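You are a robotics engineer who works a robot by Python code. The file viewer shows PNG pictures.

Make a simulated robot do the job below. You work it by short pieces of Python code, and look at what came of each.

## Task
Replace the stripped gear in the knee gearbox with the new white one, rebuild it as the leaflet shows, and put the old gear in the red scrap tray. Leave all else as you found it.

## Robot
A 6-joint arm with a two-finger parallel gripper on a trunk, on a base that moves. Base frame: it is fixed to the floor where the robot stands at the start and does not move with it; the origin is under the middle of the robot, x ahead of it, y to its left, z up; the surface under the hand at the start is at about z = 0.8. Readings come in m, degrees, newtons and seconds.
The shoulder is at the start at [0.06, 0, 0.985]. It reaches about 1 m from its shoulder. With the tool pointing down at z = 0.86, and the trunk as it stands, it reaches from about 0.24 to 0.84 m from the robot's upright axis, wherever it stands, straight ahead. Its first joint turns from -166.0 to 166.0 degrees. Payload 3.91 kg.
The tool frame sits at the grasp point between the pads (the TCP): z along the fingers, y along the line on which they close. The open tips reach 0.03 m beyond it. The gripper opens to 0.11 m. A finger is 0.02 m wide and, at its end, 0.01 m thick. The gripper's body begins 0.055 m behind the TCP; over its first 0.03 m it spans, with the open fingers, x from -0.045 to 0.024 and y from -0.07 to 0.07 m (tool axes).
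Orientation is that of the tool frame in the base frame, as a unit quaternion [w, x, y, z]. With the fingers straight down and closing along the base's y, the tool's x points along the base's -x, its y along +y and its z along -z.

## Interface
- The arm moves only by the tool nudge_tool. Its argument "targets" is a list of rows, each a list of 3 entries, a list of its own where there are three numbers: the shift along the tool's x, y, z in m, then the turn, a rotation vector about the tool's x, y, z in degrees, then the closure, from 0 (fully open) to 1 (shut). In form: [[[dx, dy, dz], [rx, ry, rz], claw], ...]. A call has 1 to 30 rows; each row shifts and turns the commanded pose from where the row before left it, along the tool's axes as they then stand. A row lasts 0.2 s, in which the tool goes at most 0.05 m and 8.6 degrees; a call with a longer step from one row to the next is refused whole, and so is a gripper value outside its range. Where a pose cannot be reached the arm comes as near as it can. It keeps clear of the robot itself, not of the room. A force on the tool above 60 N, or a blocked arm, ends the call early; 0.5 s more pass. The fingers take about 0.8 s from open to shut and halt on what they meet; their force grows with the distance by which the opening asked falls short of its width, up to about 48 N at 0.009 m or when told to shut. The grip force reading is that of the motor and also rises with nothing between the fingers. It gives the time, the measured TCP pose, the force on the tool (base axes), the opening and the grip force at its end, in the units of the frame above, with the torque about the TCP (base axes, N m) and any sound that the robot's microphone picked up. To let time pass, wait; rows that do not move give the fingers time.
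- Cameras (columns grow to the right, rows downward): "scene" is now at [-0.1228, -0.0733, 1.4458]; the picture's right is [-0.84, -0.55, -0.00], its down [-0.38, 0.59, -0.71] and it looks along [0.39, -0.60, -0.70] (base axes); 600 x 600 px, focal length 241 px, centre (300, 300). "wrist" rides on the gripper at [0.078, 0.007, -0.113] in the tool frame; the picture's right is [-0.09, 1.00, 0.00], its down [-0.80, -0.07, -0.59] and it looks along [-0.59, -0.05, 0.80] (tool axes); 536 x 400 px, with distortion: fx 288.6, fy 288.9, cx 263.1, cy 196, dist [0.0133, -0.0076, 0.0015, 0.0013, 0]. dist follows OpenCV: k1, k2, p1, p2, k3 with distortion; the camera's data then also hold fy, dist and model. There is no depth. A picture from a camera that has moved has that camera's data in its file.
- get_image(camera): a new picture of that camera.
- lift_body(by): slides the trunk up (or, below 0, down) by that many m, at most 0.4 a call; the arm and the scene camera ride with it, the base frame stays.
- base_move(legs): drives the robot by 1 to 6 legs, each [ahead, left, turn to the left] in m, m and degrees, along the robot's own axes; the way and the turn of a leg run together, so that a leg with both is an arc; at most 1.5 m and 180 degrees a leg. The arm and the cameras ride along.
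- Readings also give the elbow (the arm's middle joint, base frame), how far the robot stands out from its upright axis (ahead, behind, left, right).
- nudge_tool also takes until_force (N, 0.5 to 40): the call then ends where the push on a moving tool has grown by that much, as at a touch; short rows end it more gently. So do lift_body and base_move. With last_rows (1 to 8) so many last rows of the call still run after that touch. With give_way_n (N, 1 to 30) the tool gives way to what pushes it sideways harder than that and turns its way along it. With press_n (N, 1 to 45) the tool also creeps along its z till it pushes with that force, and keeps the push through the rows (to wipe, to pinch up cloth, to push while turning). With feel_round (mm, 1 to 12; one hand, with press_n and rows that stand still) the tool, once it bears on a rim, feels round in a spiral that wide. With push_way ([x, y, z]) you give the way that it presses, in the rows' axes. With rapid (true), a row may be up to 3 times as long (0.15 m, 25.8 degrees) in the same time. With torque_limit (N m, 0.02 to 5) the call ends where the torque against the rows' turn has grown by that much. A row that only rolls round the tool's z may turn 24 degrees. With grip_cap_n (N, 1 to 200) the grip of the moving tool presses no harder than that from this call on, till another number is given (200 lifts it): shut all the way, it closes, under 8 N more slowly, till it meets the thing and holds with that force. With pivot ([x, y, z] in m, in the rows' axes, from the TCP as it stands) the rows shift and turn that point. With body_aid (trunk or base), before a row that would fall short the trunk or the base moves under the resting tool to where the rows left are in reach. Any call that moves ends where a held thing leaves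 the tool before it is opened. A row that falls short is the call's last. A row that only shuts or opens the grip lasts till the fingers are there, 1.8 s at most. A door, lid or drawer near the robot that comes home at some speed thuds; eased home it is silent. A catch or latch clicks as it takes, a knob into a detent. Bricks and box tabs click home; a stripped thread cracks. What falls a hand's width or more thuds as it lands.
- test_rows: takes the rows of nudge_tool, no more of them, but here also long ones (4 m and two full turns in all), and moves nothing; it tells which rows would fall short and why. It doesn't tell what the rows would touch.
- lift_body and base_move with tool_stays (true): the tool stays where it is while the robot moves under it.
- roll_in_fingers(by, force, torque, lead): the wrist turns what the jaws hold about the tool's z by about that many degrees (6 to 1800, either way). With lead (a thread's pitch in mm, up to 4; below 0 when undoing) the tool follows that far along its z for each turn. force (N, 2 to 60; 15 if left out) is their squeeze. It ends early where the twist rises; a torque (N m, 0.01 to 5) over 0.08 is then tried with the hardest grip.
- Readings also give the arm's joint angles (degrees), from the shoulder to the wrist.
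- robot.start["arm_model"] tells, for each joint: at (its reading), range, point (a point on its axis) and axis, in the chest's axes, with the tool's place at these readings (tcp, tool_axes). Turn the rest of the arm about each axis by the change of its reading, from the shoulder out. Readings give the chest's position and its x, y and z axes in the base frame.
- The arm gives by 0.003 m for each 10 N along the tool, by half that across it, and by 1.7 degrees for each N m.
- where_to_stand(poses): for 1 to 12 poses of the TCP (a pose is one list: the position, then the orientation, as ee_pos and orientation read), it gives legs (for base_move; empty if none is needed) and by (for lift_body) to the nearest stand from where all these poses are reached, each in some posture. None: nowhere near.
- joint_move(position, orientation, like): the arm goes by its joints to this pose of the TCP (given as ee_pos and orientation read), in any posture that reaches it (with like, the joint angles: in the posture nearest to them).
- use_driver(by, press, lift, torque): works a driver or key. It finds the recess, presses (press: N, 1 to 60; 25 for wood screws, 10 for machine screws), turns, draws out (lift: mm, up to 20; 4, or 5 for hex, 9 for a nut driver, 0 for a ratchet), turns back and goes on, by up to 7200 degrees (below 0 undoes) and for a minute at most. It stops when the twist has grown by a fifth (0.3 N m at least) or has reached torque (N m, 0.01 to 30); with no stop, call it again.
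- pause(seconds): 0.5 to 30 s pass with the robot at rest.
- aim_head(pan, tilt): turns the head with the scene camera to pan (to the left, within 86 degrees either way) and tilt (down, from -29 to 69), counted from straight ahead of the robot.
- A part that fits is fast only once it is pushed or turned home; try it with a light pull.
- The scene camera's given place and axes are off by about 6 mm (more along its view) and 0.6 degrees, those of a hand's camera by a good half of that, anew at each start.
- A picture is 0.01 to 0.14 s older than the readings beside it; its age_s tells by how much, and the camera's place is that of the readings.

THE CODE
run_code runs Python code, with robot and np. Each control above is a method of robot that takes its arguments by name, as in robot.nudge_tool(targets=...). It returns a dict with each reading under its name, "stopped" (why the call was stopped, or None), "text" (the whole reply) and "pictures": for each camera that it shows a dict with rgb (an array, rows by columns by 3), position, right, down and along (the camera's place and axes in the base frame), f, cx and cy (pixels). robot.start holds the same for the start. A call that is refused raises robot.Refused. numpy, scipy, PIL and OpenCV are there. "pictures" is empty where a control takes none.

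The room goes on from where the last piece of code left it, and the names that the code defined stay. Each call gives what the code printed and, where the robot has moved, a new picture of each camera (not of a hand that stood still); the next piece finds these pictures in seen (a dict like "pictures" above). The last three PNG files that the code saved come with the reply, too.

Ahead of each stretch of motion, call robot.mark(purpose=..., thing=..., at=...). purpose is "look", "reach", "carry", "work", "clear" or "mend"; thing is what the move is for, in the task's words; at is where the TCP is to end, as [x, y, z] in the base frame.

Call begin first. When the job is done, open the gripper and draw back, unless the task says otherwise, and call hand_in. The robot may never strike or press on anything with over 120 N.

Request:
begin()

```text
The code runs in /workdir/runs/start0.
t: 0.0
ee_pos: [0.3049, -0.3157, 1.0291]
orientation: [0.0, 0.0, 1.0, 0.0]
ft_force: [-0.2, -0.3, -0.1]
wrist_torque: [0.02, -0.03, -0.03]
width: 0.11
grip_force: 0.0
joint angles: [42.8, 16.7, 0.0, 94.4, 0.0, 68.8, -42.8]
elbow: [0.114, -0.0498, 1.411]
trunk travel left (down, up): [-0.4, 0.14]
robot x, y, heading: [-0.0014, -0.0027, 0.1]
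stands out: [0.404, 0.28, 0.28, 0.386]
chest position: [0.0003, -0.0005, 0.9854]
chest axes: [[1.0, 0.0, -0.0002], [0.0, 1.0, 0.0008], [0.0002, -0.0008, 1.0]]
head pan, tilt: [-56.9, 44.3]
at 0 s; pictures: scene, wrist
```

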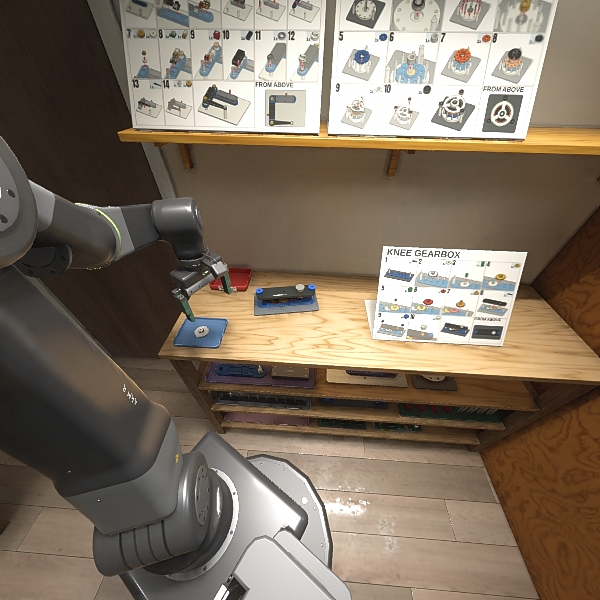

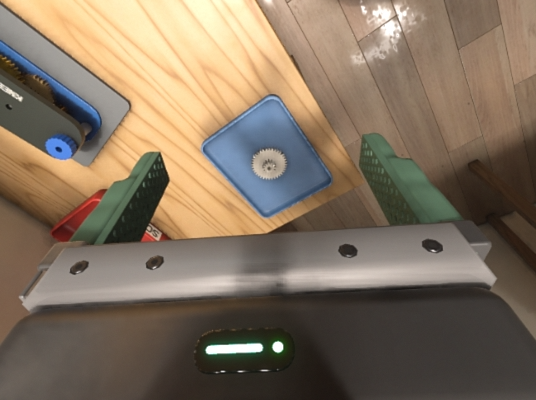

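```python
from PIL import Image
import cv2, json
print(robot.start.keys())
print(robot.start['text'])
print(robot.start['arm_model'])
P=robot.start['pictures']
for k,v in P.items():
    print(k,{a:b for a,b in v.items() if a!='rgb'})
def crop(rgb,box,s,name):
    im=Image.fromarray(rgb).crop(box)
    im=im.resize((int(im.width*s),int(im.height*s)),Image.LANCZOS); im.save(name)
crop(P['scene']['rgb'],(360,235,540,355),6,'a.png')
crop(P['scene']['rgb'],(160,240,340,360),6,'b.png')
crop(P['wrist']['rgb'],(0,0,536,400),2,'c.png')
```

```text
dict_keys(['stopped', 'text', 't', 'ee_pos', 'orientation', 'ft_force', 'wrist_torque', 'width', 'grip_force', 'joint angles', 'elbow', 'trunk travel left (down, up)', 'robot x, y, heading', 'stands out', 'chest position', 'chest axes', 'head pan, tilt', 'pictures', 'arm_model'])
t: 0.0
ee_pos: [0.3049, -0.3157, 1.0291]
orientation: [0.0, 0.0, 1.0, 0.0]
ft_force: [-0.2, -0.3, -0.1]
wrist_torque: [0.02, -0.03, -0.03]
width: 0.11
grip_force: 0.0
joint angles: [42.8, 16.7, 0.0, 94.4, 0.0, 68.8, -42.8]
elbow: [0.114, -0.0498, 1.411]
trunk travel left (down, up): [-0.4, 0.14]
robot x, y, heading: [-0.0014, -0.0027, 0.1]
stands out: [0.404, 0.28, 0.28, 0.386]
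chest position: [0.0003, -0.0005, 0.9854]
chest axes: [[1.0, 0.0, -0.0002], [0.0, 1.0, 0.0008], [0.0002, -0.0008, 1.0]]
head pan, tilt: [-56.9, 44.3]
{'at': [42.8, 16.71, 0.0, 94.44, 0.0, 68.85, -42.8], 'range': [[-164.0, 164.0], [-84.0, 118.0], [0.0, 0.0], [2.0, 152.0], [-164.0, 164.0], [-115.0, 115.0], [-172.0, 172.0]], 'point': [[0.0598, 0.0007, -0.1799], [0.0598, 0.0008, 0.0001], [0.087, -0.0243, 0.1237], [0.1153, -0.0503, 0.4264], [0.1809, -0.1111, 0.3383], [0.3042, -0.3141, 0.2501], [0.3042, -0.3141, 0.1801]], 'axis': [[0.0002, -0.0008, -1.0], [0.6795, 0.7337, -0.0005], [0.0, 0.0, 0.0], [0.6795, 0.7337, -0.0005], [0.6843, -0.634, -0.3602], [0.6795, 0.7337, -0.0005], [0.0001, -0.0008, -1.0]], 'slides': [False, False, False, False, False, False, False], 'tcp': [0.3042, -0.3142, 0.0451], 'tool_axes': [[-1.0, 0.0, -0.0001], [0.0, 1.0, -0.0008], [0.0001, -0.0008, -1.0]]}
scene {'position': array([-0.1228, -0.0733,  1.4458]), 'right': array([-8.382e-01, -5.454e-01, -3.000e-04]), 'down': array([-0.3811,  0.5861, -0.715 ]), 'along': array([ 0.3901, -0.5992, -0.6991]), 'f': 241.2, 'cx': 300.0, 'cy': 300.0, 'age_s': 0.015}
wrist {'position': array([ 0.2257, -0.3099,  1.142 ]), 'right': array([ 8.760e-02,  9.961e-01, -2.000e-04]), 'down': array([ 0.8007, -0.0703,  0.5951]), 'along': array([ 0.5927, -0.0522, -0.8037]), 'f': 288.6, 'cx': 263.1, 'cy': 196.0, 'fy': 288.9, 'dist': array([ 0.0133, -0.0076,  0.0015,  0.0013,  0.    ]), 'model': 'radial', 'age_s': 0.024}
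at 0 s; pictures: a.png, b.png, c.png
```

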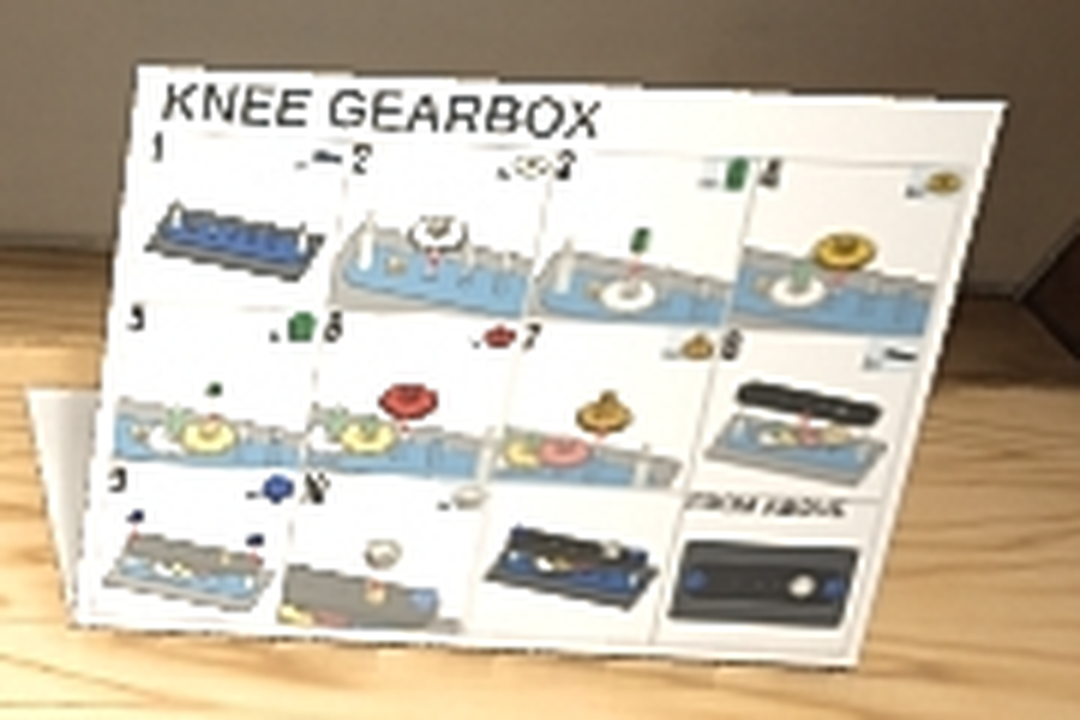

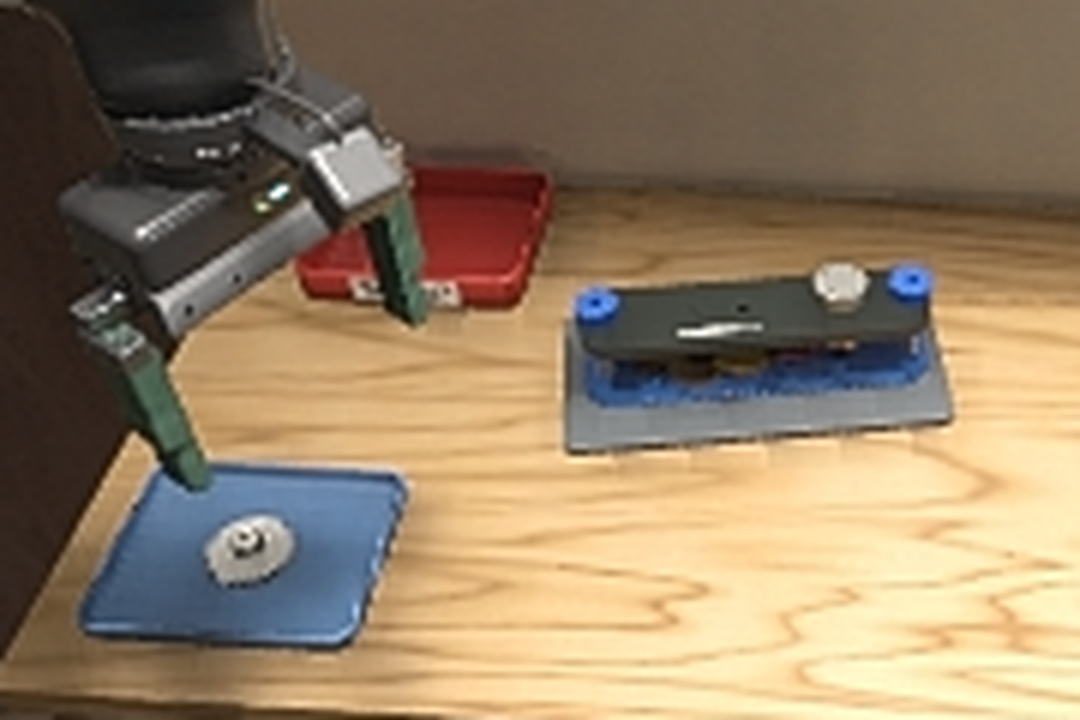

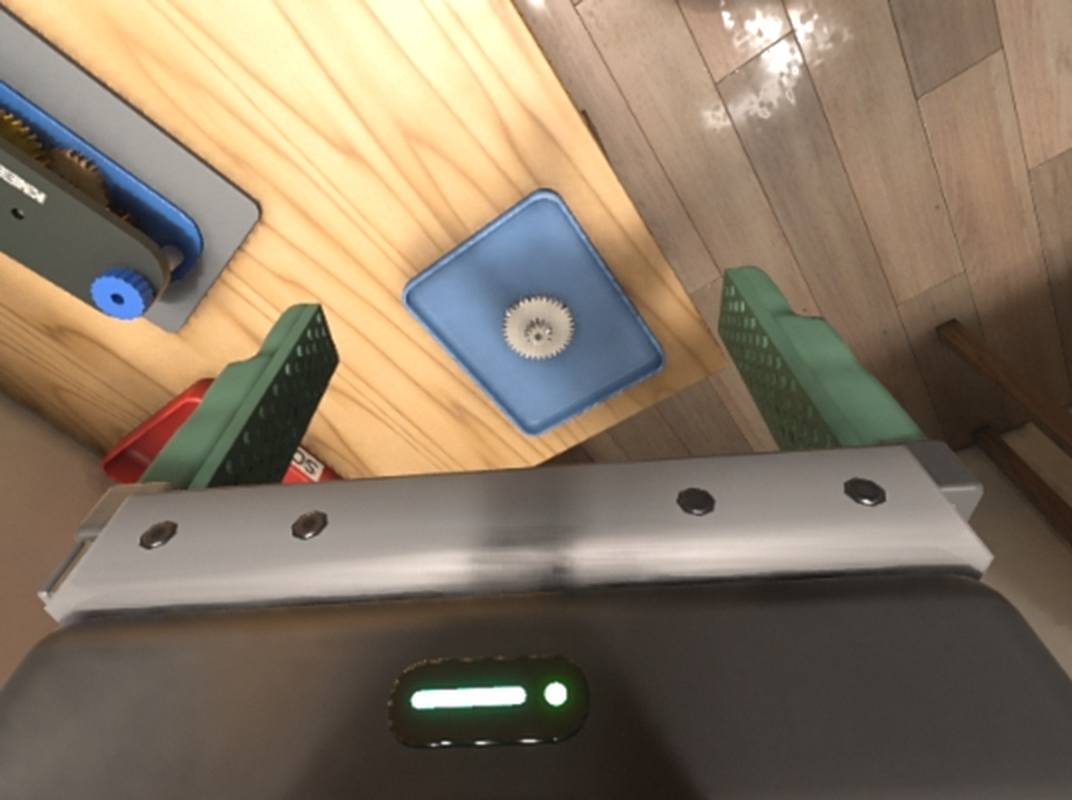

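```python
from scipy.spatial.transform import Rotation as Rot
np.set_printoptions(precision=4,suppress=True)
def ray(c,u,v):
    if 'dist' in c:
        K=np.array([[c['f'],0,c['cx']],[0,c['fy'],c['cy']],[0,0,1.]])
        x,y=cv2.undistortPoints(np.array([[[u,v]]],float),K,np.array(c['dist'],float))[0,0]
    else:
        x,y=(u-c['cx'])/c['f'],(v-c['cy'])/c['f']
    d=np.array(c['along'])+x*np.array(c['right'])+y*np.array(c['down'])
    return np.array(c['position'],float),d/np.linalg.norm(d)
def onz(c,u,v,z):
    o,d=ray(c,u,v); return o+d*(z-o[2])/d[2]
def proj(c,p):
    p=np.atleast_2d(np.array(p,float))-np.array(c['position'])
    q=np.stack([p@np.array(c['right']),p@np.array(c['down']),p@np.array(c['along'])],1)
    if 'dist' in c:
        K=np.array([[c['f'],0,c['cx']],[0,c['fy'],c['cy']],[0,0,1.]])
        r=cv2.projectPoints(q,np.zeros(3),np.zeros(3),K,np.array(c['dist'],float))[0][:,0]
    else:
        r=np.stack([c['cx']+c['f']*q[:,0]/q[:,2],c['cy']+c['f']*q[:,1]/q[:,2]],1)
    return r[0] if len(r)==1 else r
def tri(obs):
    A=np.zeros((3,3));b=np.zeros(3)
    for c,u,v in obs:
        o,d=ray(c,u,v);M=np.eye(3)-np.outer(d,d);A+=M;b+=M@o
    p=np.linalg.solve(A,b)
    return p,[np.round(proj(c,p)-[u,v],1) for c,u,v in obs]
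S0=P['scene'];W0=P['wrist']
def sb(x,y): return (160+x/6-0.5,240+y/6-0.5)
print('white gear',tri([(S0,*sb(248,545)),(W0,269,164)]))
print('blue nut L',tri([(S0,*sb(597,300)),(W0,58.5,149)]))
print('plate corner',tri([(S0,*sb(566,452)),(W0,131,104)]))
print('tray corner',tri([(S0,*sb(408,478)),(W0,202,148)]))
for n,(x,y),z in [('plateFL',(566,452),.8),('plateFR',(955,420),.8),('nutL',(597,300),.85),('nutR',(910,277),.85),('knob',(840,280),.85),('red FL',(300,295),.8),('red FR',(520,305),.8),('red BR',(550,175),.82),('tableFL',(0,690),.8)]:
    print(n,onz(S0,*sb(x,y),z))
for n,(u,v) in [('leaf BL',(373,339)),('leaf BR',(503,346)),('table F',(400,370)),('table FR',(599,381)),('table back',(350,275)),('table back L',(250,270))]:
    print(n,onz(S0,u,v,.8))
```

```text
white gear (array([ 0.4201, -0.316 ,  0.8159]), [array([1.6, 0.3]), array([2.5, 3. ])])
blue nut L (array([ 0.3402, -0.5225,  0.8835]), [array([ 0.1, -0.3]), array([ 1.2, -0.5])])
plate corner (array([ 0.324 , -0.4659,  0.8158]), [array([ 0.7, -0.6]), array([3.2, 0.2])])
tray corner (array([ 0.3871, -0.3997,  0.8142]), [array([ 0.6, -0.1]), array([1.5, 0.8])])
plateFL [ 0.3353 -0.472   0.8   ]
plateFR [ 0.1527 -0.6223  0.8   ]
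nutL [ 0.3671 -0.5479  0.85  ]
nutR [ 0.2165 -0.6715  0.85  ]
knob [ 0.2517 -0.6452  0.85  ]
red FL [ 0.5784 -0.483   0.8   ]
red FR [ 0.4479 -0.5559  0.8   ]
red BR [ 0.5063 -0.6565  0.82  ]
tableFL [ 0.4718 -0.1852  0.8   ]
leaf BL [-0.0635 -0.6039  0.8   ]
leaf BR [-0.4227 -0.8047  0.8   ]
table F [-0.1712 -0.54    0.8   ]
table FR [-0.6568 -0.8146  0.8   ]
table back [ 0.1415 -0.872   0.8   ]
table back L [ 0.5242 -0.665   0.8   ]
at 0 s; pictures: none, as the robot has not moved
```

```python
from scipy.optimize import least_squares
zt=0.81
BL=onz(S0,372,338.3,zt);BR=onz(S0,502.5,345.3,zt)
e=(BR-BL)/np.linalg.norm(BR-BL)
def corner(B,u,v):
    o,d=ray(S0,u,v); t=((B-o)@e)/(d@e); return o+d*t
nb=np.array([-e[1],e[0],0])
def f(x):
    up=np.array([0,0,1])*np.cos(x[0])+nb*np.sin(x[0])
    return np.r_[proj(S0,BL+up*x[1])-[382.5,245.5],proj(S0,BR+up*x[1])-[527.5,251.7]]
r=least_squares(f,[0.3,0.3]);print(BL,BR,np.linalg.norm(BR-BL),nb,np.degrees(r.x[0]),r.x[1],r.fun)
up=np.array([0,0,1])*np.cos(r.x[0])+nb*np.sin(r.x[0])
LC=(BL+BR)/2+up*r.x[1]/2; Ln=np.cross(e,up);print(LC,Ln)
def q2R(q): return Rot.from_quat([q[1],q[2],q[3],q[0]]).as_matrix()
def R2q(R):
    q=Rot.from_matrix(R).as_quat(); return [q[3],q[0],q[1],q[2]]
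R0=q2R(robot.start['orientation']);p0=np.array(robot.start['ee_pos'])
camR=R0.T@np.stack([W0['right'],W0['down'],W0['along']],1);camP=R0.T@(W0['position']-p0)
print(camR,camP)
crop(S0['rgb'],(110,0,570,160),2.5,'a.png')
```

```text
[-0.0607 -0.5966  0.81  ] [-0.4166 -0.7956  0.81  ] 0.407711448544763 [ 0.488  -0.8729  0.    ] 29.884256396158545 0.29229786976475025 [ 0.2506  0.5527 -0.0657 -0.5291]
[-0.2031 -0.7597  0.9367] [-0.4231  0.7568  0.4982]
[[-0.0876 -0.8007 -0.5927]
 [ 0.9961 -0.0703 -0.0522]
 [ 0.0002 -0.5951  0.8037]] [ 0.0792  0.0058 -0.1129]
at 0 s; pictures: a.png
```

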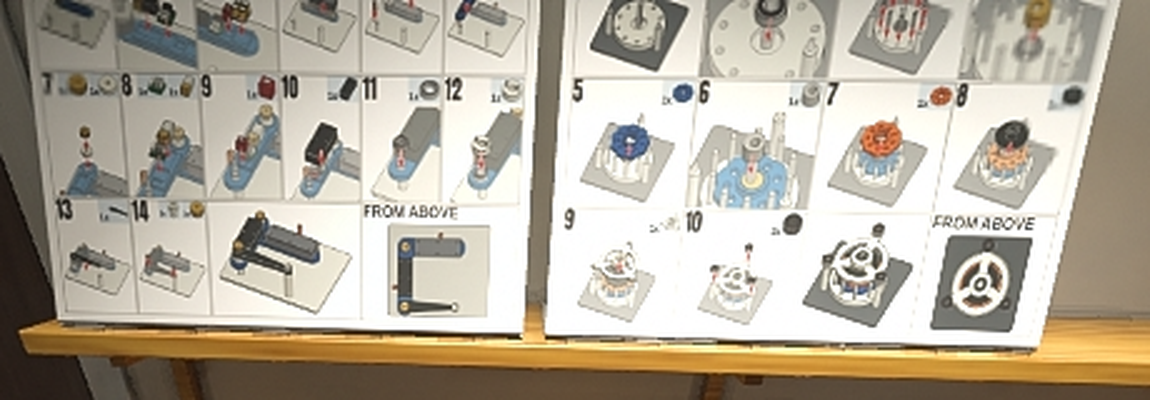

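```python
from scipy.spatial.transform import Slerp
from scipy.interpolate import CubicSpline, PchipInterpolator
ST={'r':robot.start,'claw':0.0}
def pose(r=None):
    r=r or ST['r']; return np.array(r['ee_pos'],float),q2R(r['orientation'])
def Rdown(yaw,tilt=0):
    # yaw: heading of the side the camera looks toward (deg); tilt: fingers lean toward that heading
    return Rot.from_euler('z',yaw,degrees=True).as_matrix()@Rot.from_euler('y',-tilt,degrees=True).as_matrix()@np.diag([-1.,1,-1])
def camat(p,R):
    M=R@camR
    return dict(position=p+R@camP,right=M[:,0],down=M[:,1],along=M[:,2],f=W0['f'],fy=W0['fy'],cx=W0['cx'],cy=W0['cy'],dist=W0['dist'])
def rows_from(ps,Rs,cl):
    out=[]
    for i in range(1,len(ps)):
        d=Rs[i-1].T@(ps[i]-ps[i-1]); rv=Rot.from_matrix(Rs[i-1].T@Rs[i]).as_rotvec(degrees=True)
        out.append([[float(x) for x in d],[float(x) for x in rv],float(np.clip(cl[i],0,1))])
    return out
def plan(wps,R1=None,claw=None,v=0.04,w=7.5,blend=0.03,rspan=(0,1),cspan=(0,1),start=None,nmin=2):
    p,R=start or pose(); R1=R if R1 is None else R1
    c0=ST['claw']; c1=c0 if claw is None else claw
    pts=[p]+[np.array(x,float) for x in wps]
    dense=[pts[0]]
    for i in range(1,len(pts)-1):
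        a,b,c=pts[i-1],pts[i],pts[i+1]
        la,lc=np.linalg.norm(b-a),np.linalg.norm(c-b)
        A=b+(a-b)/max(la,1e-9)*min(blend,la*0.5);C=b+(c-b)/max(lc,1e-9)*min(blend,lc*0.5)
        for t in np.linspace(0,1,12): dense.append((1-t)**2*A+2*t*(1-t)*b+t*t*C)
    dense.append(pts[-1]);dense=np.array(dense)
    s=np.r_[0,np.cumsum(np.linalg.norm(np.diff(dense,axis=0),axis=1)+1e-12)];L=s[-1]
    rv=Rot.from_matrix(R.T@R1).as_rotvec();ang=np.degrees(np.linalg.norm(rv))
    n=max(nmin,int(np.ceil(max(L/v,ang/w/(rspan[1]-rspan[0]))+1.2)))
    while True:
        wt=np.ones(n)
        if n>=4: wt[0]=0.55;wt[-1]=0.4
        if n>=8: wt[-2]=0.8
        u=np.r_[0,np.cumsum(wt)]/wt.sum()
        fr=np.clip((u-rspan[0])/(rspan[1]-rspan[0]),0,1)
        if np.diff(u).max()*L<=max(v,1e-6)*1.001 and np.diff(fr).max()*ang<=w*1.001: break
        n+=1
    ps=[np.array([np.interp(x*L,s,dense[:,k]) for k in range(3)]) for x in u]
    Rs=[R@Rot.from_rotvec(rv*x).as_matrix() for x in fr]
    cl=c0+(c1-c0)*np.clip((u-cspan[0])/(cspan[1]-cspan[0]),0,1)
    return rows_from(ps,Rs,cl)
def show(r):
    print('t',r['t'],'pos',r['ee_pos'],'q',r['orientation'],'F',r['ft_force'],'T',r['wrist_torque'],'w',r['width'],'g',r['grip_force'],'stop',r['stopped'])
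def run(rows,full=False,**kw):
    for i in range(0,len(rows),30):
        r=robot.nudge_tool(targets=rows[i:i+30],**kw); ST['r']=r; ST['claw']=rows[i:i+30][-1][2]
        if r['stopped']: break
    if full or r['stopped']: print(r['text'])
    else:
        show(r)
        for l in r['text'].split('\n'):
            if any(k in l.lower() for k in ['sound','heard','click','thud','short','mean']): print('  >>',l)
    return r
def go(wps,R1=None,claw=None,kw={},full=False,**k): return run(plan(wps,R1,claw,**k),full=full,**kw)
def poseforcam(cp,R): return cp-R@camP
Hh=r.x[1]
for tilt,dist,sh in [(45,0.27,0.08),(40,0.28,0.1),(30,0.28,0.08),(25,0.28,0.06)]:
    R=Rdown(-60.8,tilt);cp=LC+Ln*dist+up*sh;p=poseforcam(cp,R);c=camat(p,R)
    print(tilt,p,[np.round(proj(c,B+up*h)) for B in (BL,BR) for h in (0,0.085,0.17,0.255)],(p-LC)@Ln)
o,d=ray(S0,325,145)
for D in (0.65,0.7,0.75): print(o+d*(D-o@nb)/(d@nb))
```

```text
45 [-0.2367 -0.7115  1.1168] [array([ 554., -292.]), array([ 558., -167.]), array([533., -21.]), array([509.,  96.]), array([ -53., -236.]), array([-19., -96.]), array([22., 33.]), array([ 57., 135.])] 0.14035396482589296
40 [-0.2373 -0.7104  1.1274] [array([ 535., -269.]), array([ 531., -137.]), array([515.,  -8.]), array([500., 101.]), array([ -19., -200.]), array([  8., -73.]), array([38., 42.]), array([ 64., 138.])] 0.14674934690858318
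30 [-0.2462 -0.6945  1.0874] [array([ 499., -124.]), array([499., -18.]), array([498.,  83.]), array([497., 178.]), array([ 37., -67.]), array([50., 30.]), array([ 64., 121.]), array([ 76., 207.])] 0.1426021961947872
25 [-0.2538 -0.681   1.0594] [array([486., -53.]), array([491.,  41.]), array([496., 134.]), array([501., 225.]), array([57., -5.]), array([65., 82.]), array([ 72., 167.]), array([ 79., 252.])] 0.14209122571935093
[ 0.1802 -0.644   1.3133]
[ 0.2036 -0.6881  1.3031]
[ 0.2271 -0.7323  1.2928]
at 0 s; pictures: none, as the robot has not moved
```

```python
R=Rdown(-60.8,32);cp=LC+Ln*0.265+up*0.08;p=poseforcam(cp,R)
rows=plan([p],R,v=0.045)
t=robot.test_rows(targets=rows);print(t['text'])
robot.mark(purpose='look',thing='leaflet of the knee gearbox',at=[float(x) for x in p])
r=run(rows,full=True);print(p,R2q(R))
def snap(cam='wrist'):
    return robot.get_image(camera=cam)['pictures'][cam]
L1=snap()
Image.fromarray(L1['rgb'][:250][::-1,::-1]).resize((536*3,750),Image.LANCZOS).save('a.png')
```

```text
every row is in reach
t: 4.5
ee_pos: [-0.2398, -0.7053, 1.0848]
orientation: [0.24, 0.485, 0.829, -0.141]
ft_force: [0.0, -0.6, -0.6]
wrist_torque: [-0.01, -0.01, 0.02]
width: 0.11
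grip_force: 0.1
joint angles: [115.2, 56.5, 0.0, 21.8, 26.0, 82.3, -53.7]
elbow: [-0.0812, -0.3008, 1.2633]
joints allow a turn about the tool's z of: [220.0, -110.0]
trunk travel left (down, up): [-0.4, 0.14]
robot x, y, heading: [-0.0014, -0.0027, 0.1]
stands out: [0.28, 0.349, 0.28, 0.759]
chest position: [-0.0012, -0.0025, 0.9841]
chest axes: [[1.0, 0.0, 0.0016], [0.0, 1.0, 0.0022], [-0.0016, -0.0022, 1.0]]
head pan, tilt: [-56.9, 44.3]
[-0.2389 -0.7076  1.0843] [np.float64(0.23774098713630637), np.float64(0.4864308743011611), np.float64(0.8291013524321506), np.float64(-0.13948180869648064)]
at 5 s; pictures: scene, wrist, a.png
```

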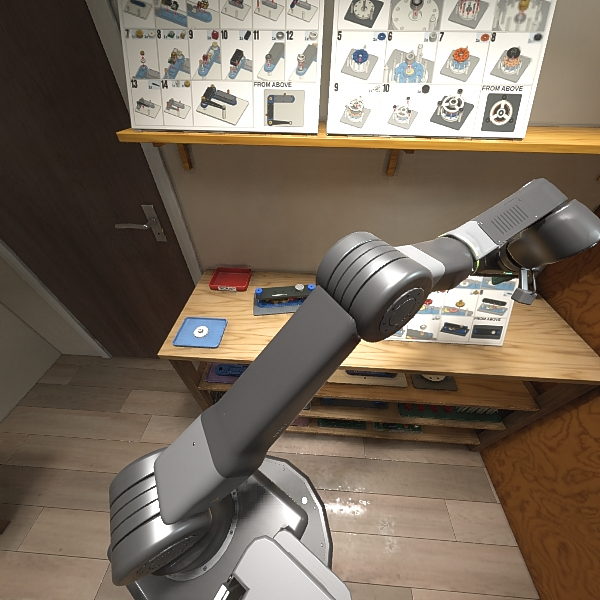

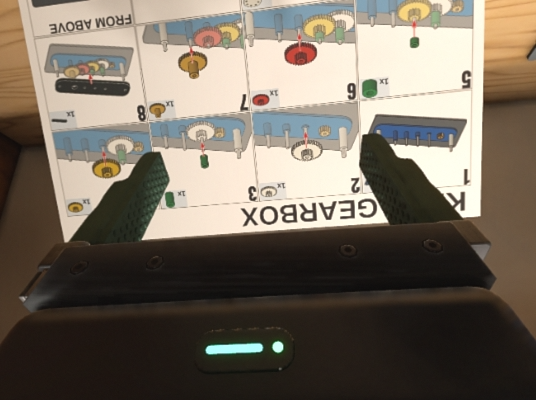

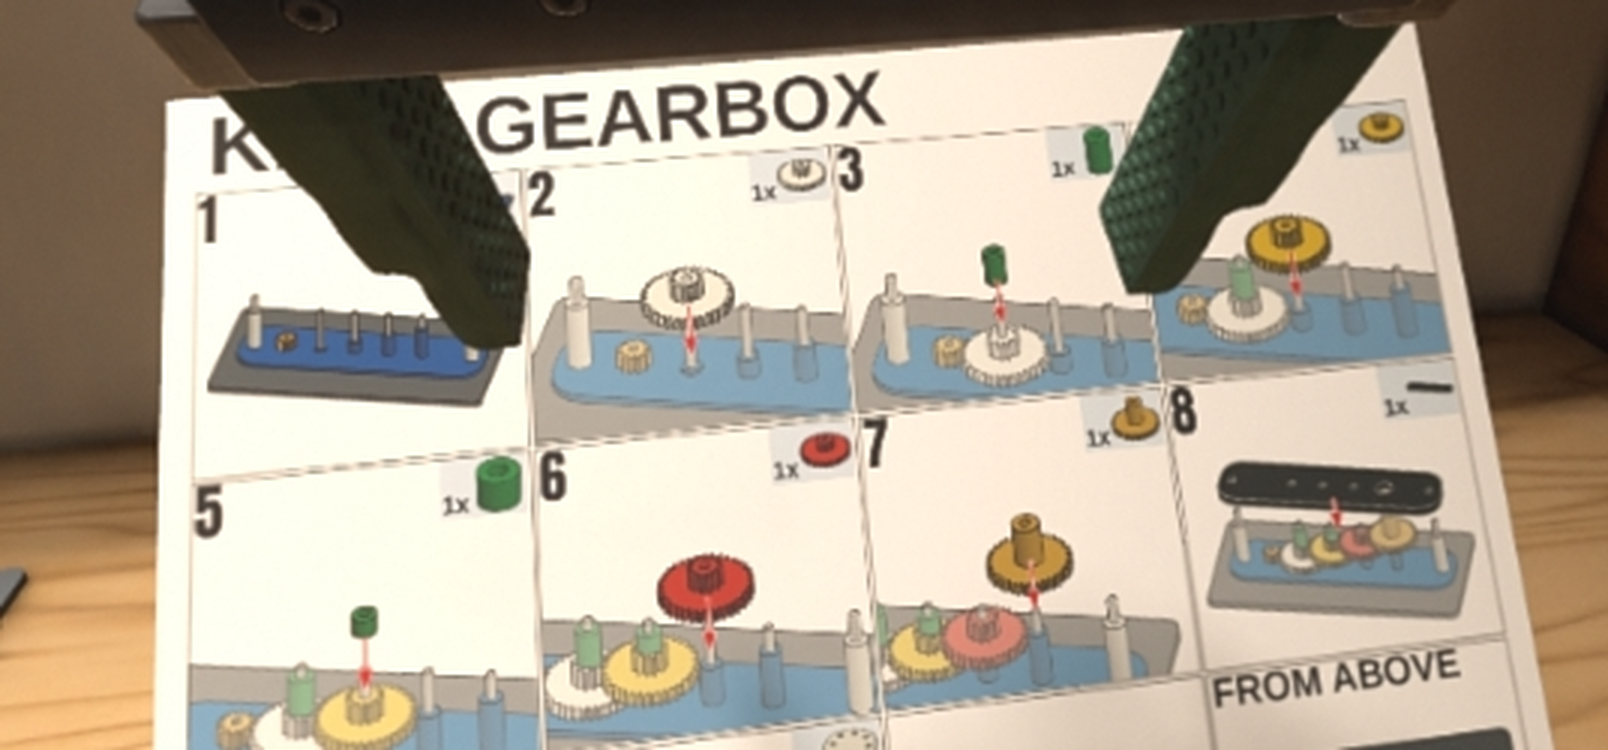

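```python
R=Rdown(-55,16);cp=LC+Ln*0.225+up*0.01-e*0.07;p=poseforcam(cp,R);c=camat(p,R)
print(p,[np.round(proj(c,B+up*h)) for B in (BL,BR) for h in (0,0.085,0.17,0.255)],(p-LC)@Ln)
robot.mark(purpose='look',thing='leaflet of the knee gearbox, last steps',at=[float(x) for x in p])
r=go([p],R)
L2=snap()
Image.fromarray(L2['rgb'][:250][::-1,::-1]).resize((536*3,750),Image.LANCZOS).save('a.png')
```

```text
[-0.178  -0.6507  0.9708] [array([411.,  49.]), array([419., 145.]), array([429., 251.]), array([439., 370.]), array([-79.,  48.]), array([-96., 148.]), array([-113.,  259.]), array([-129.,  381.])] 0.08878045222218525
t 5.9 pos [-0.1781, -0.6514, 0.9708] q [0.121, 0.459, 0.878, -0.063] F [-0.7, 0.1, -0.4] T [-0.02, 0.01, -0.02] w 0.11 g 0.1 stop None
at 6 s; pictures: scene, wrist, a.png
```

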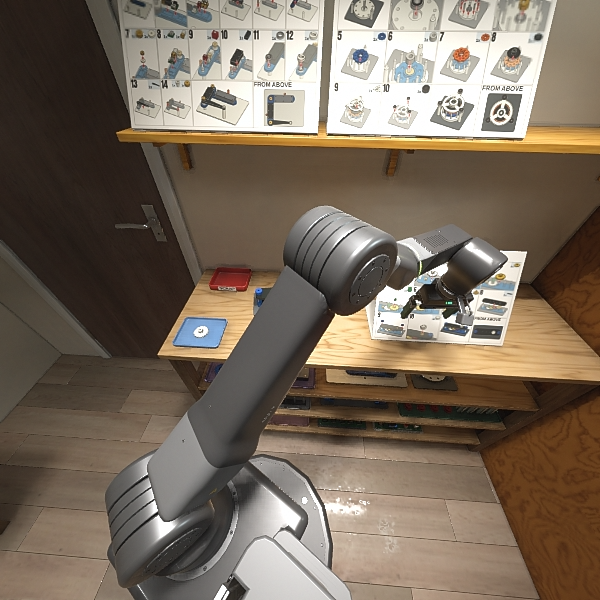

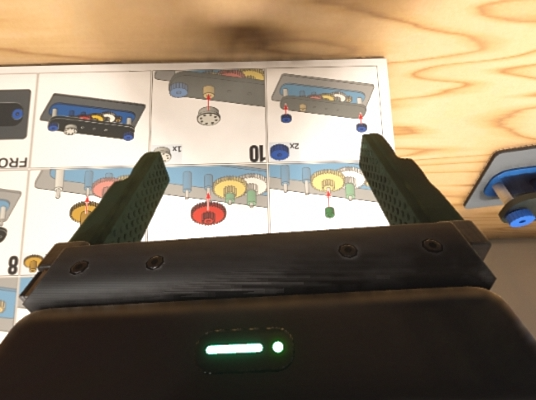

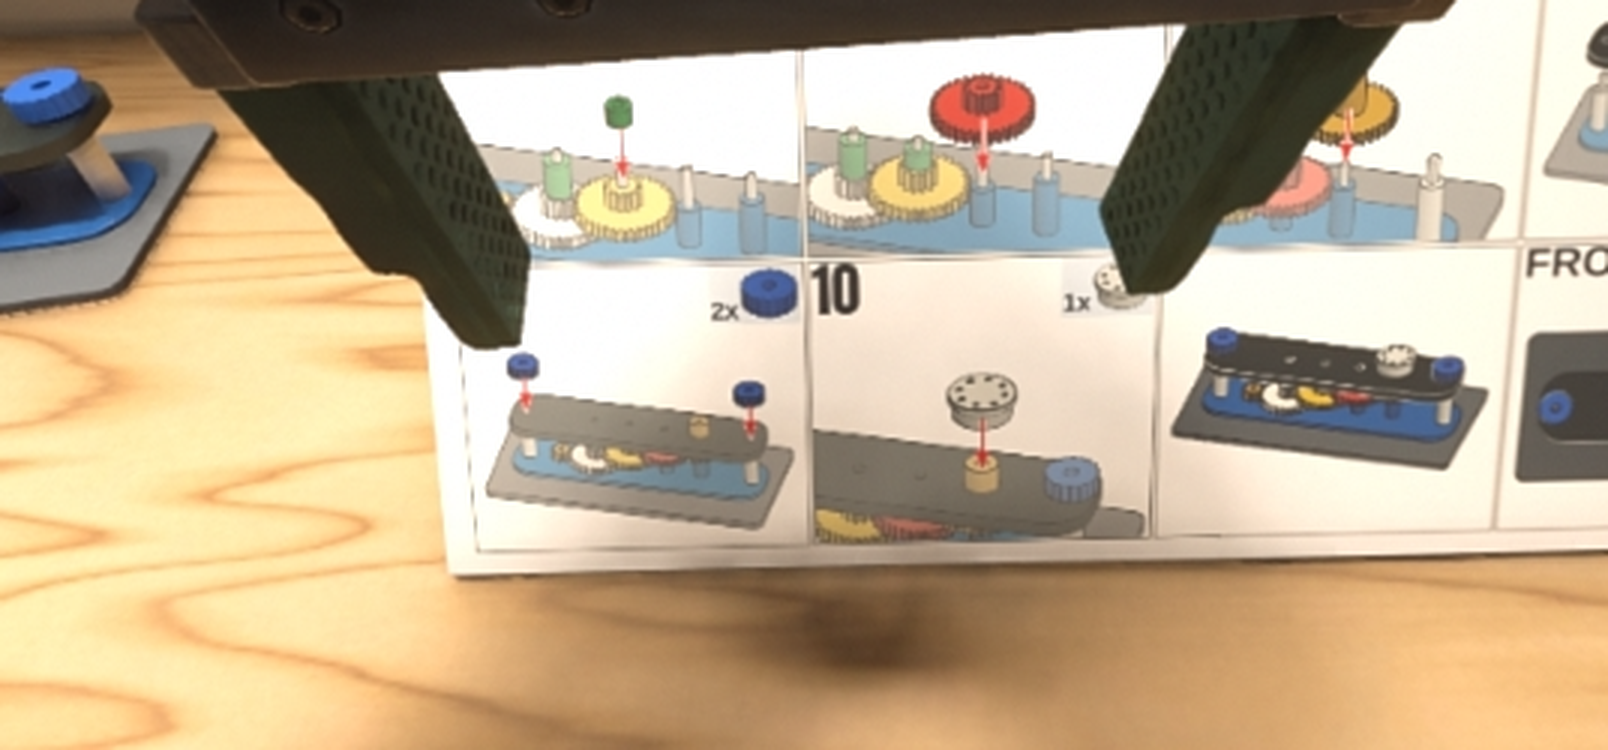

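```python
nL=np.array([0.340,-0.5225,0.8835]);nR=onz(S0,*sb(910,277),0.8835);hn=onz(S0,*sb(840,280),0.888);print(nR,hn,np.degrees(np.arctan2(*(nL-nR)[[1,0]])))
for p,yaw in [((0.2,-0.58,1.0),-70),((0.22,-0.58,1.0),-80),((0.23,-0.58,0.99),-90),((0.23,-0.62,0.95),-140)]:
    c=camat(np.array(p),Rdown(yaw));print(p,yaw,np.round(proj(c,[nL,nR,hn])).tolist())
```

```text
[ 0.1974 -0.6379  0.8835] [ 0.2278 -0.6087  0.888 ] 38.97991298050535
(0.2, -0.58, 1.0) -70 [[463.0, 80.0], [245.0, 165.0], [287.0, 147.0]]
(0.22, -0.58, 1.0) -80 [[442.0, 39.0], [234.0, 166.0], [271.0, 141.0]]
(0.23, -0.58, 0.99) -90 [[430.0, 6.0], [234.0, 176.0], [265.0, 146.0]]
(0.23, -0.62, 0.95) -140 [[222.0, -239.0], [259.0, 178.0], [249.0, 127.0]]
at 6 s; pictures: none, as the robot has not moved
```

```python
p=np.array([0.215,-0.575,0.985])
robot.mark(purpose='reach',thing='white horn of the knee gearbox',at=[0.228,-0.609,0.91])
r=go([[-0.05,-0.60,0.985],p],Rdown(-72),v=0.045,blend=0.08)
G1=snap()
def big(c,box=(0,0,536,250),s=3,name='a.png'): crop(c['rgb'],box,s,name)
big(G1,(180,0,536,240),4)
```

```text
t 9.2 pos [0.2148, -0.5754, 0.9851] q [0.0, 0.589, 0.808, -0.001] F [0.5, -0.7, -0.5] T [-0.02, -0.02, 0.0] w 0.11 g 0.0 stop None
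at 9 s; pictures: scene, wrist, a.png
```

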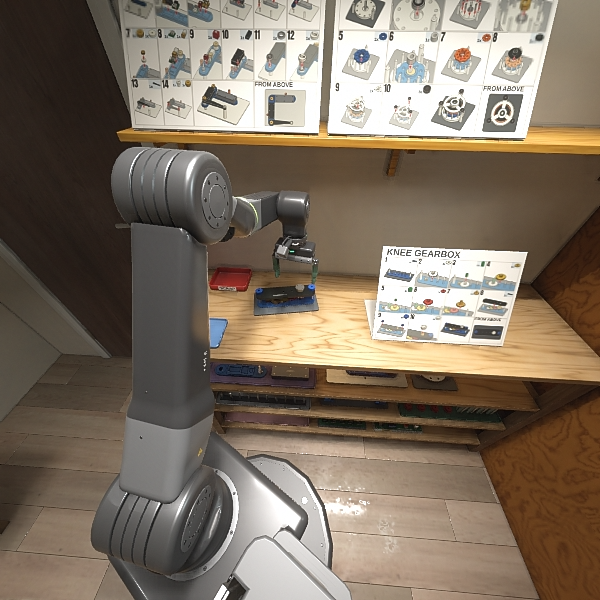

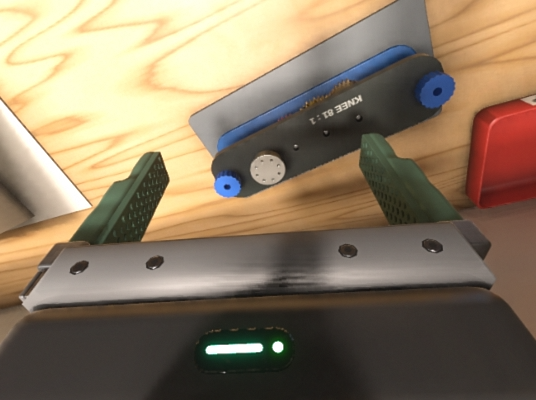

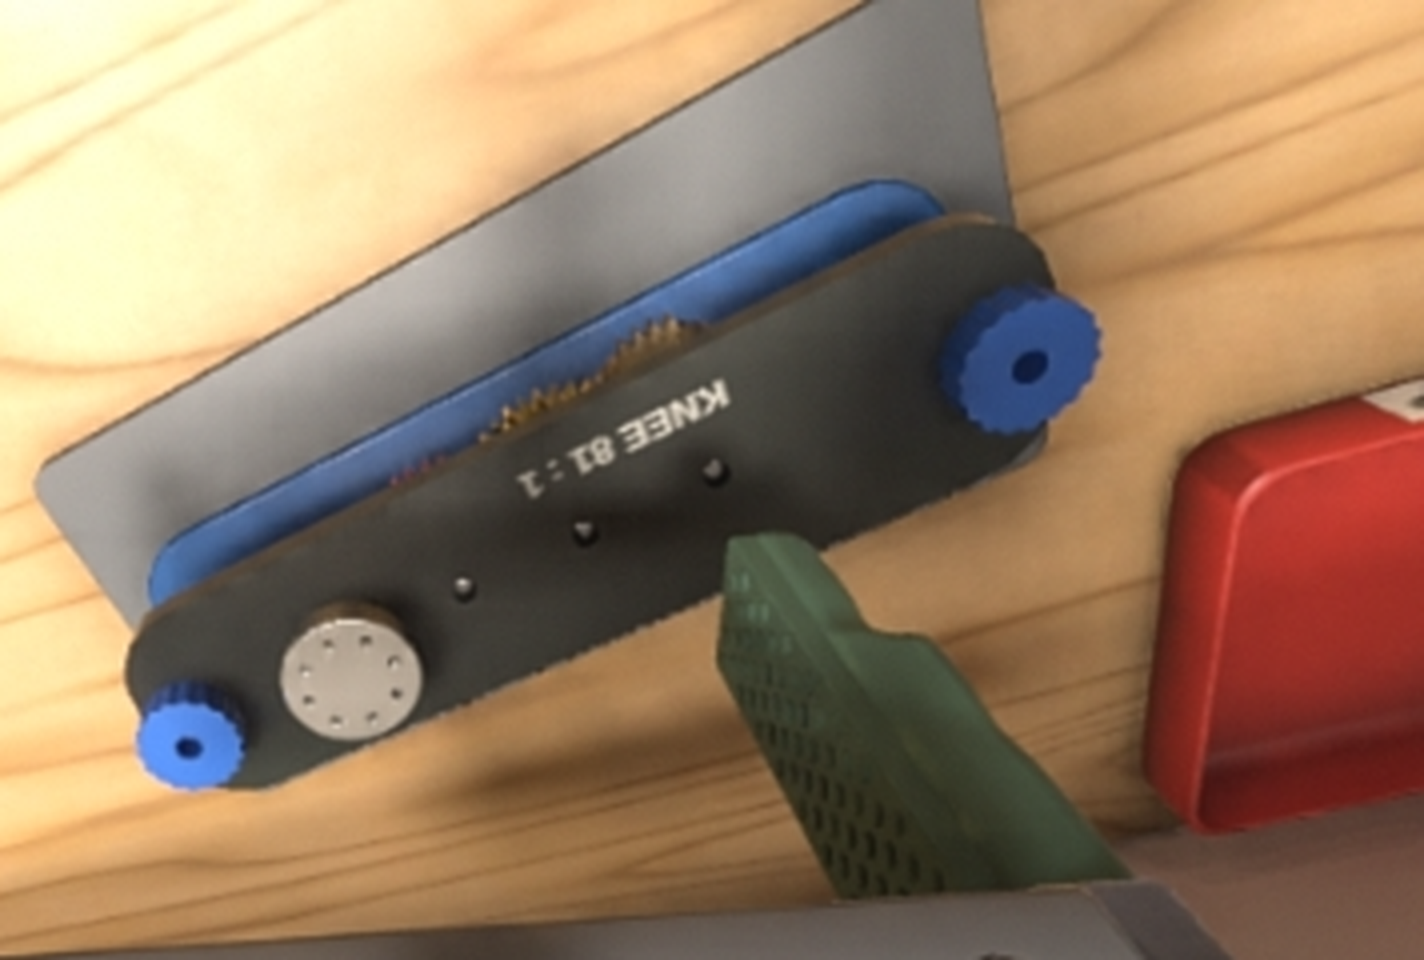

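```python
def zoom(c,u,v,h=30,s=12):
    x0,y0=int(round(u))-h,int(round(v))-h
    im=Image.fromarray(c['rgb']).crop((x0,y0,x0+2*h,y0+2*h)).resize((2*h*s,2*h*s),Image.BICUBIC)
    from PIL import ImageDraw
    d=ImageDraw.Draw(im)
    for k in range(x0,x0+2*h):
        if k%10==0: X=(k-x0+.5)*s; d.line([X,0,X,10],fill=(255,0,0)); d.text((X+2,10),str(k),fill=(255,0,0))
    for k in range(y0,y0+2*h):
        if k%10==0: Y=(k-y0+.5)*s; d.line([0,Y,10,Y],fill=(255,0,0)); d.text((12,Y-5),str(k),fill=(255,0,0))
    return im
def tile(ims,name='a.png',cols=3):
    w=max(i.width for i in ims);h=max(i.height for i in ims);n=len(ims);cols=min(cols,n)
    o=Image.new('RGB',(w*cols,h*((n+cols-1)//cols)))
    for k,i in enumerate(ims): o.paste(i,(w*(k%cols),h*(k//cols)))
    o.save(name)
tile([zoom(W0,60,147,25,10),zoom(L2,515,216,25,10),zoom(G1,436,91,25,10),zoom(G1,227,185,25,10),zoom(G1,267,168,25,10),zoom(W0,20,106,25,10)])
print(tri([(W0,58.3,148.6),(G1,436.8,91.3)]))
print(tri([(L2,521.3,220.5),(G1,226.5,186.3)]))
print(tri([(W0,8.3,106.3),(G1,358,117.5)]))
print(tri([(W0,131,104),(G1,422,-8)]))
```

```text
(array([ 0.3465, -0.5378,  0.8654]), [array([ 0.2, -1.5]), array([1.8, 1.2])])
(array([ 0.1973, -0.6619,  0.8673]), [array([-0.3,  0.4]), array([ 0.1, -0.5])])
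(array([ 0.3018, -0.5759,  0.8511]), [array([-0. , -2.4]), array([2.2, 1.5])])
(array([ 0.3283, -0.4776,  0.7988]), [array([ 0. , -0.2]), array([0.2, 0.2])])
at 9 s; pictures: a.png
```

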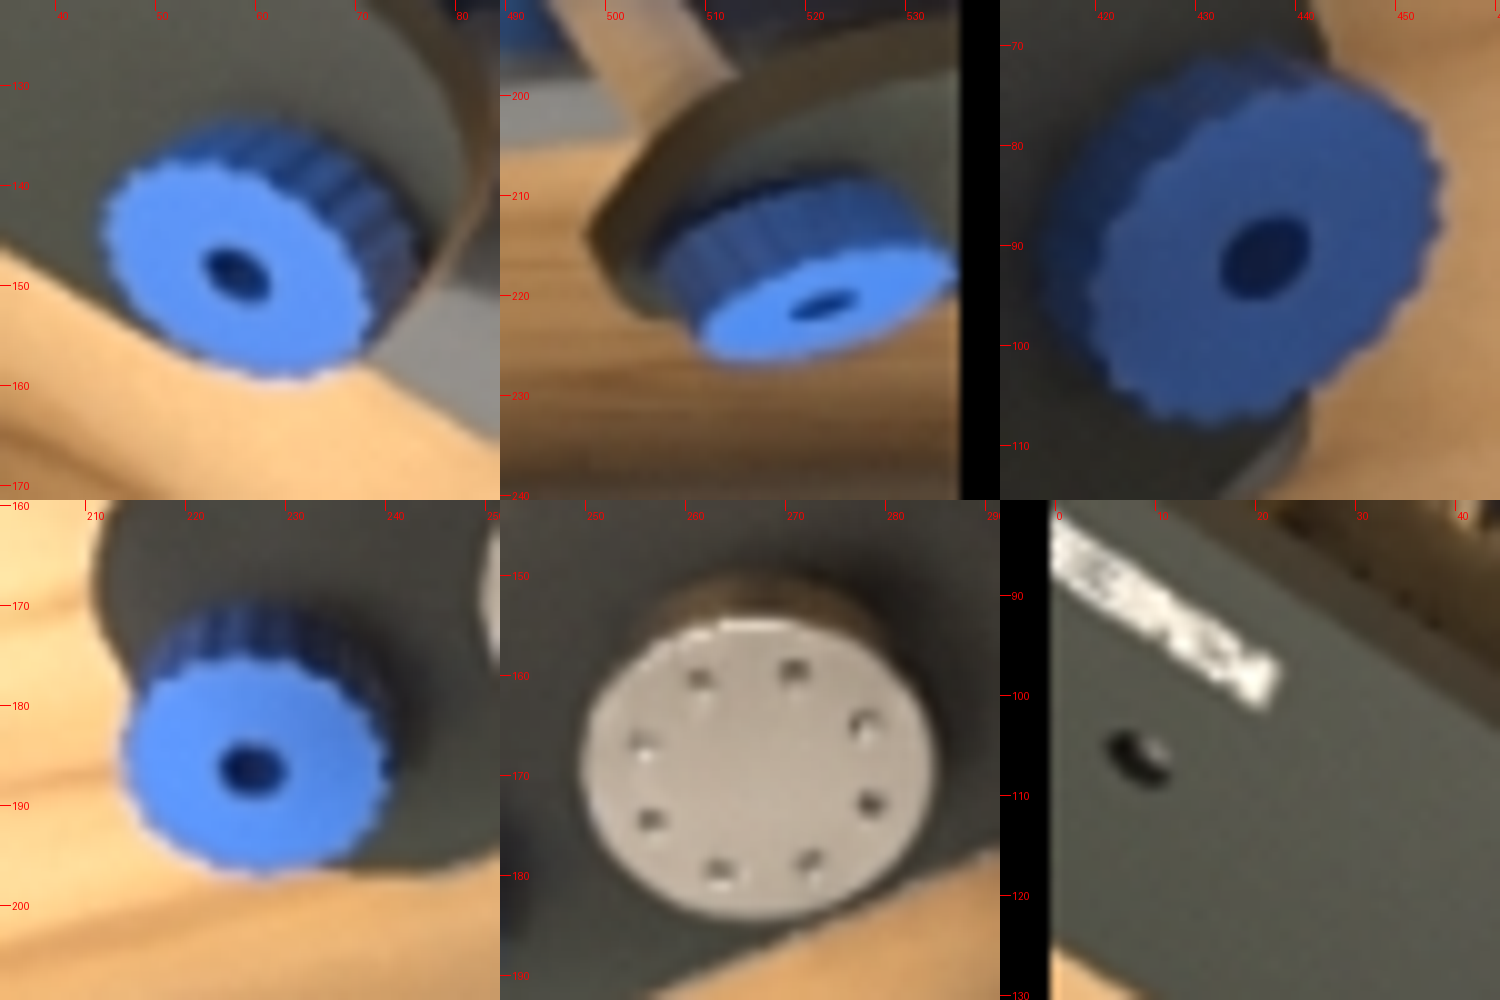

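```python
nL=onz(G1,437,91.3,0.866);nR=onz(G1,226.6,186.5,0.866);hn=onz(G1,267.3,169.4,0.869)
ax=(nL-nR)/np.linalg.norm(nL-nR);print(nL,nR,hn,np.linalg.norm(nL-nR),np.degrees(np.arctan2(ax[1],ax[0])))
print('horn dia',np.linalg.norm(onz(G1,249.6,169.4,0.869)-onz(G1,285,169.4,0.869)),'nut dia',np.linalg.norm(onz(G1,213.5,186.5,0.866)-onz(G1,240,186.5,0.866)))
YAW=np.degrees(np.arctan2(ax[1],ax[0]))-180
RG=Rdown(YAW)
def clw(w): return 1-w/0.11
p=np.array([hn[0],hn[1],0.925])
r=go([p],RG,claw=clw(0.046),w=8.3,full=True)
G2=snap();big(G2,(120,0,420,240),4)
```

```text
[ 0.3444 -0.5372  0.866 ] [ 0.1974 -0.6637  0.866 ] [ 0.2312 -0.6342  0.869 ] 0.1938944074589709 40.73537428087144
horn dia 0.032626268724519854 nut dia 0.02583762830810656
t: 11.5
ee_pos: [0.2309, -0.6347, 0.9252]
orientation: [-0.003, 0.937, 0.351, 0.002]
ft_force: [-0.7, -0.7, -0.4]
wrist_torque: [0.02, 0.01, 0.01]
width: 0.0458
grip_force: 0.1
joint angles: [69.2, 54.1, 0.0, 51.6, 0.2, 74.5, 69.7]
elbow: [0.1746, -0.299, 1.2781]
joints allow a turn about the tool's z of: [100.0, -240.0]
trunk travel left (down, up): [-0.4, 0.14]
robot x, y, heading: [-0.0014, -0.0027, 0.1]
stands out: [0.34, 0.28, 0.28, 0.693]
chest position: [-0.0003, -0.0036, 0.9851]
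chest axes: [[1.0, 0.0, -0.0003], [0.0, 1.0, 0.0024], [0.0003, -0.0024, 1.0]]
head pan, tilt: [-56.9, 44.3]
at 12 s; pictures: scene, wrist, a.png
```

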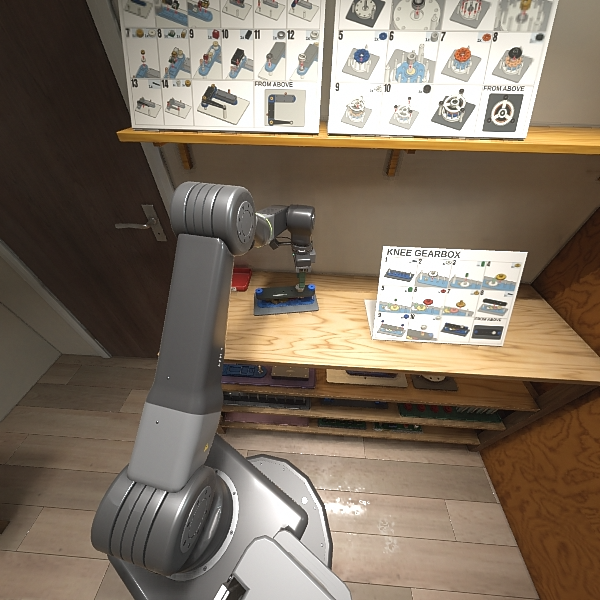

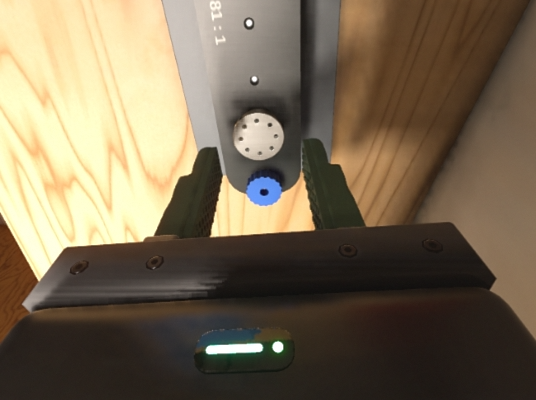

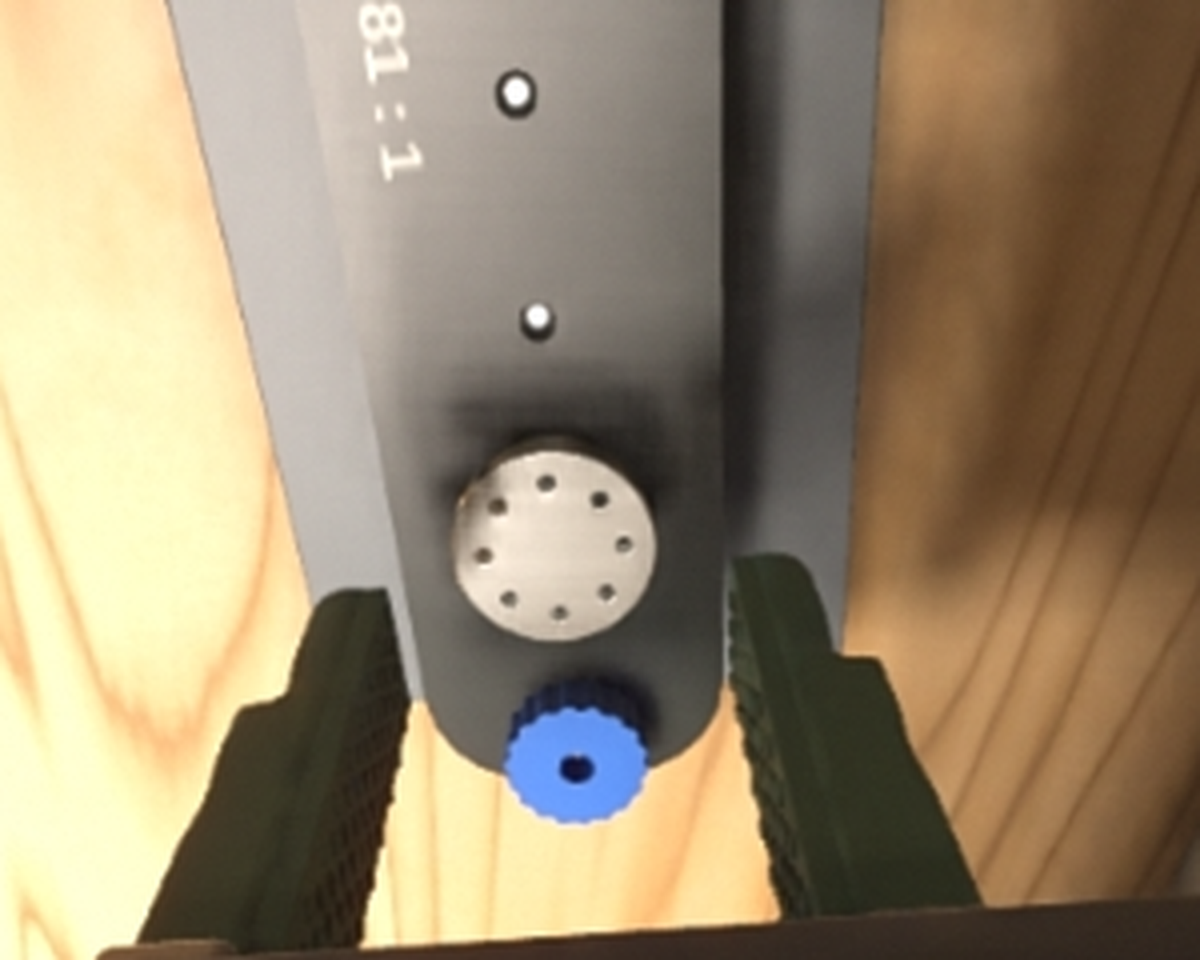

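```python
tile([zoom(G1,160,165,22,11),zoom(G1,368,150,22,11),zoom(G2,214,160,22,11),zoom(G2,308,153,22,11),zoom(G2,258,135,30,8),zoom(G2,263,190,22,11)])
T0=camat(np.zeros(3),np.eye(3))
for w in (0.11,0.0458):
    print(w,proj(T0,[[sx*0.01,sy*w/2,0.03] for sy in(-1,1) for sx in (1,-1)]))
for c,rr in ((W0,robot.start),(G2,ST['r'])):
    p,R=pose(rr);print(R.T@(c['position']-p),R.T@np.stack([c['right'],c['down'],c['along']],1))
```

```text
0.11 [[164.2672 149.982 ]
 [174.0793 180.2434]
 [367.1448 133.5656]
 [362.7117 166.1193]]
0.0458 [[221.8686 145.3382]
 [227.7349 176.2097]
 [306.2115 138.5128]
 [306.1675 170.3361]]
[ 0.0792  0.0058 -0.1129] [[-0.0876 -0.8007 -0.5927]
 [ 0.9961 -0.0703 -0.0522]
 [ 0.0002 -0.5951  0.8037]]
[ 0.0785  0.0059 -0.112 ] [[-0.089  -0.801  -0.592 ]
 [ 0.996  -0.0718 -0.0527]
 [-0.0002 -0.5943  0.8043]]
at 12 s; pictures: a.png
```

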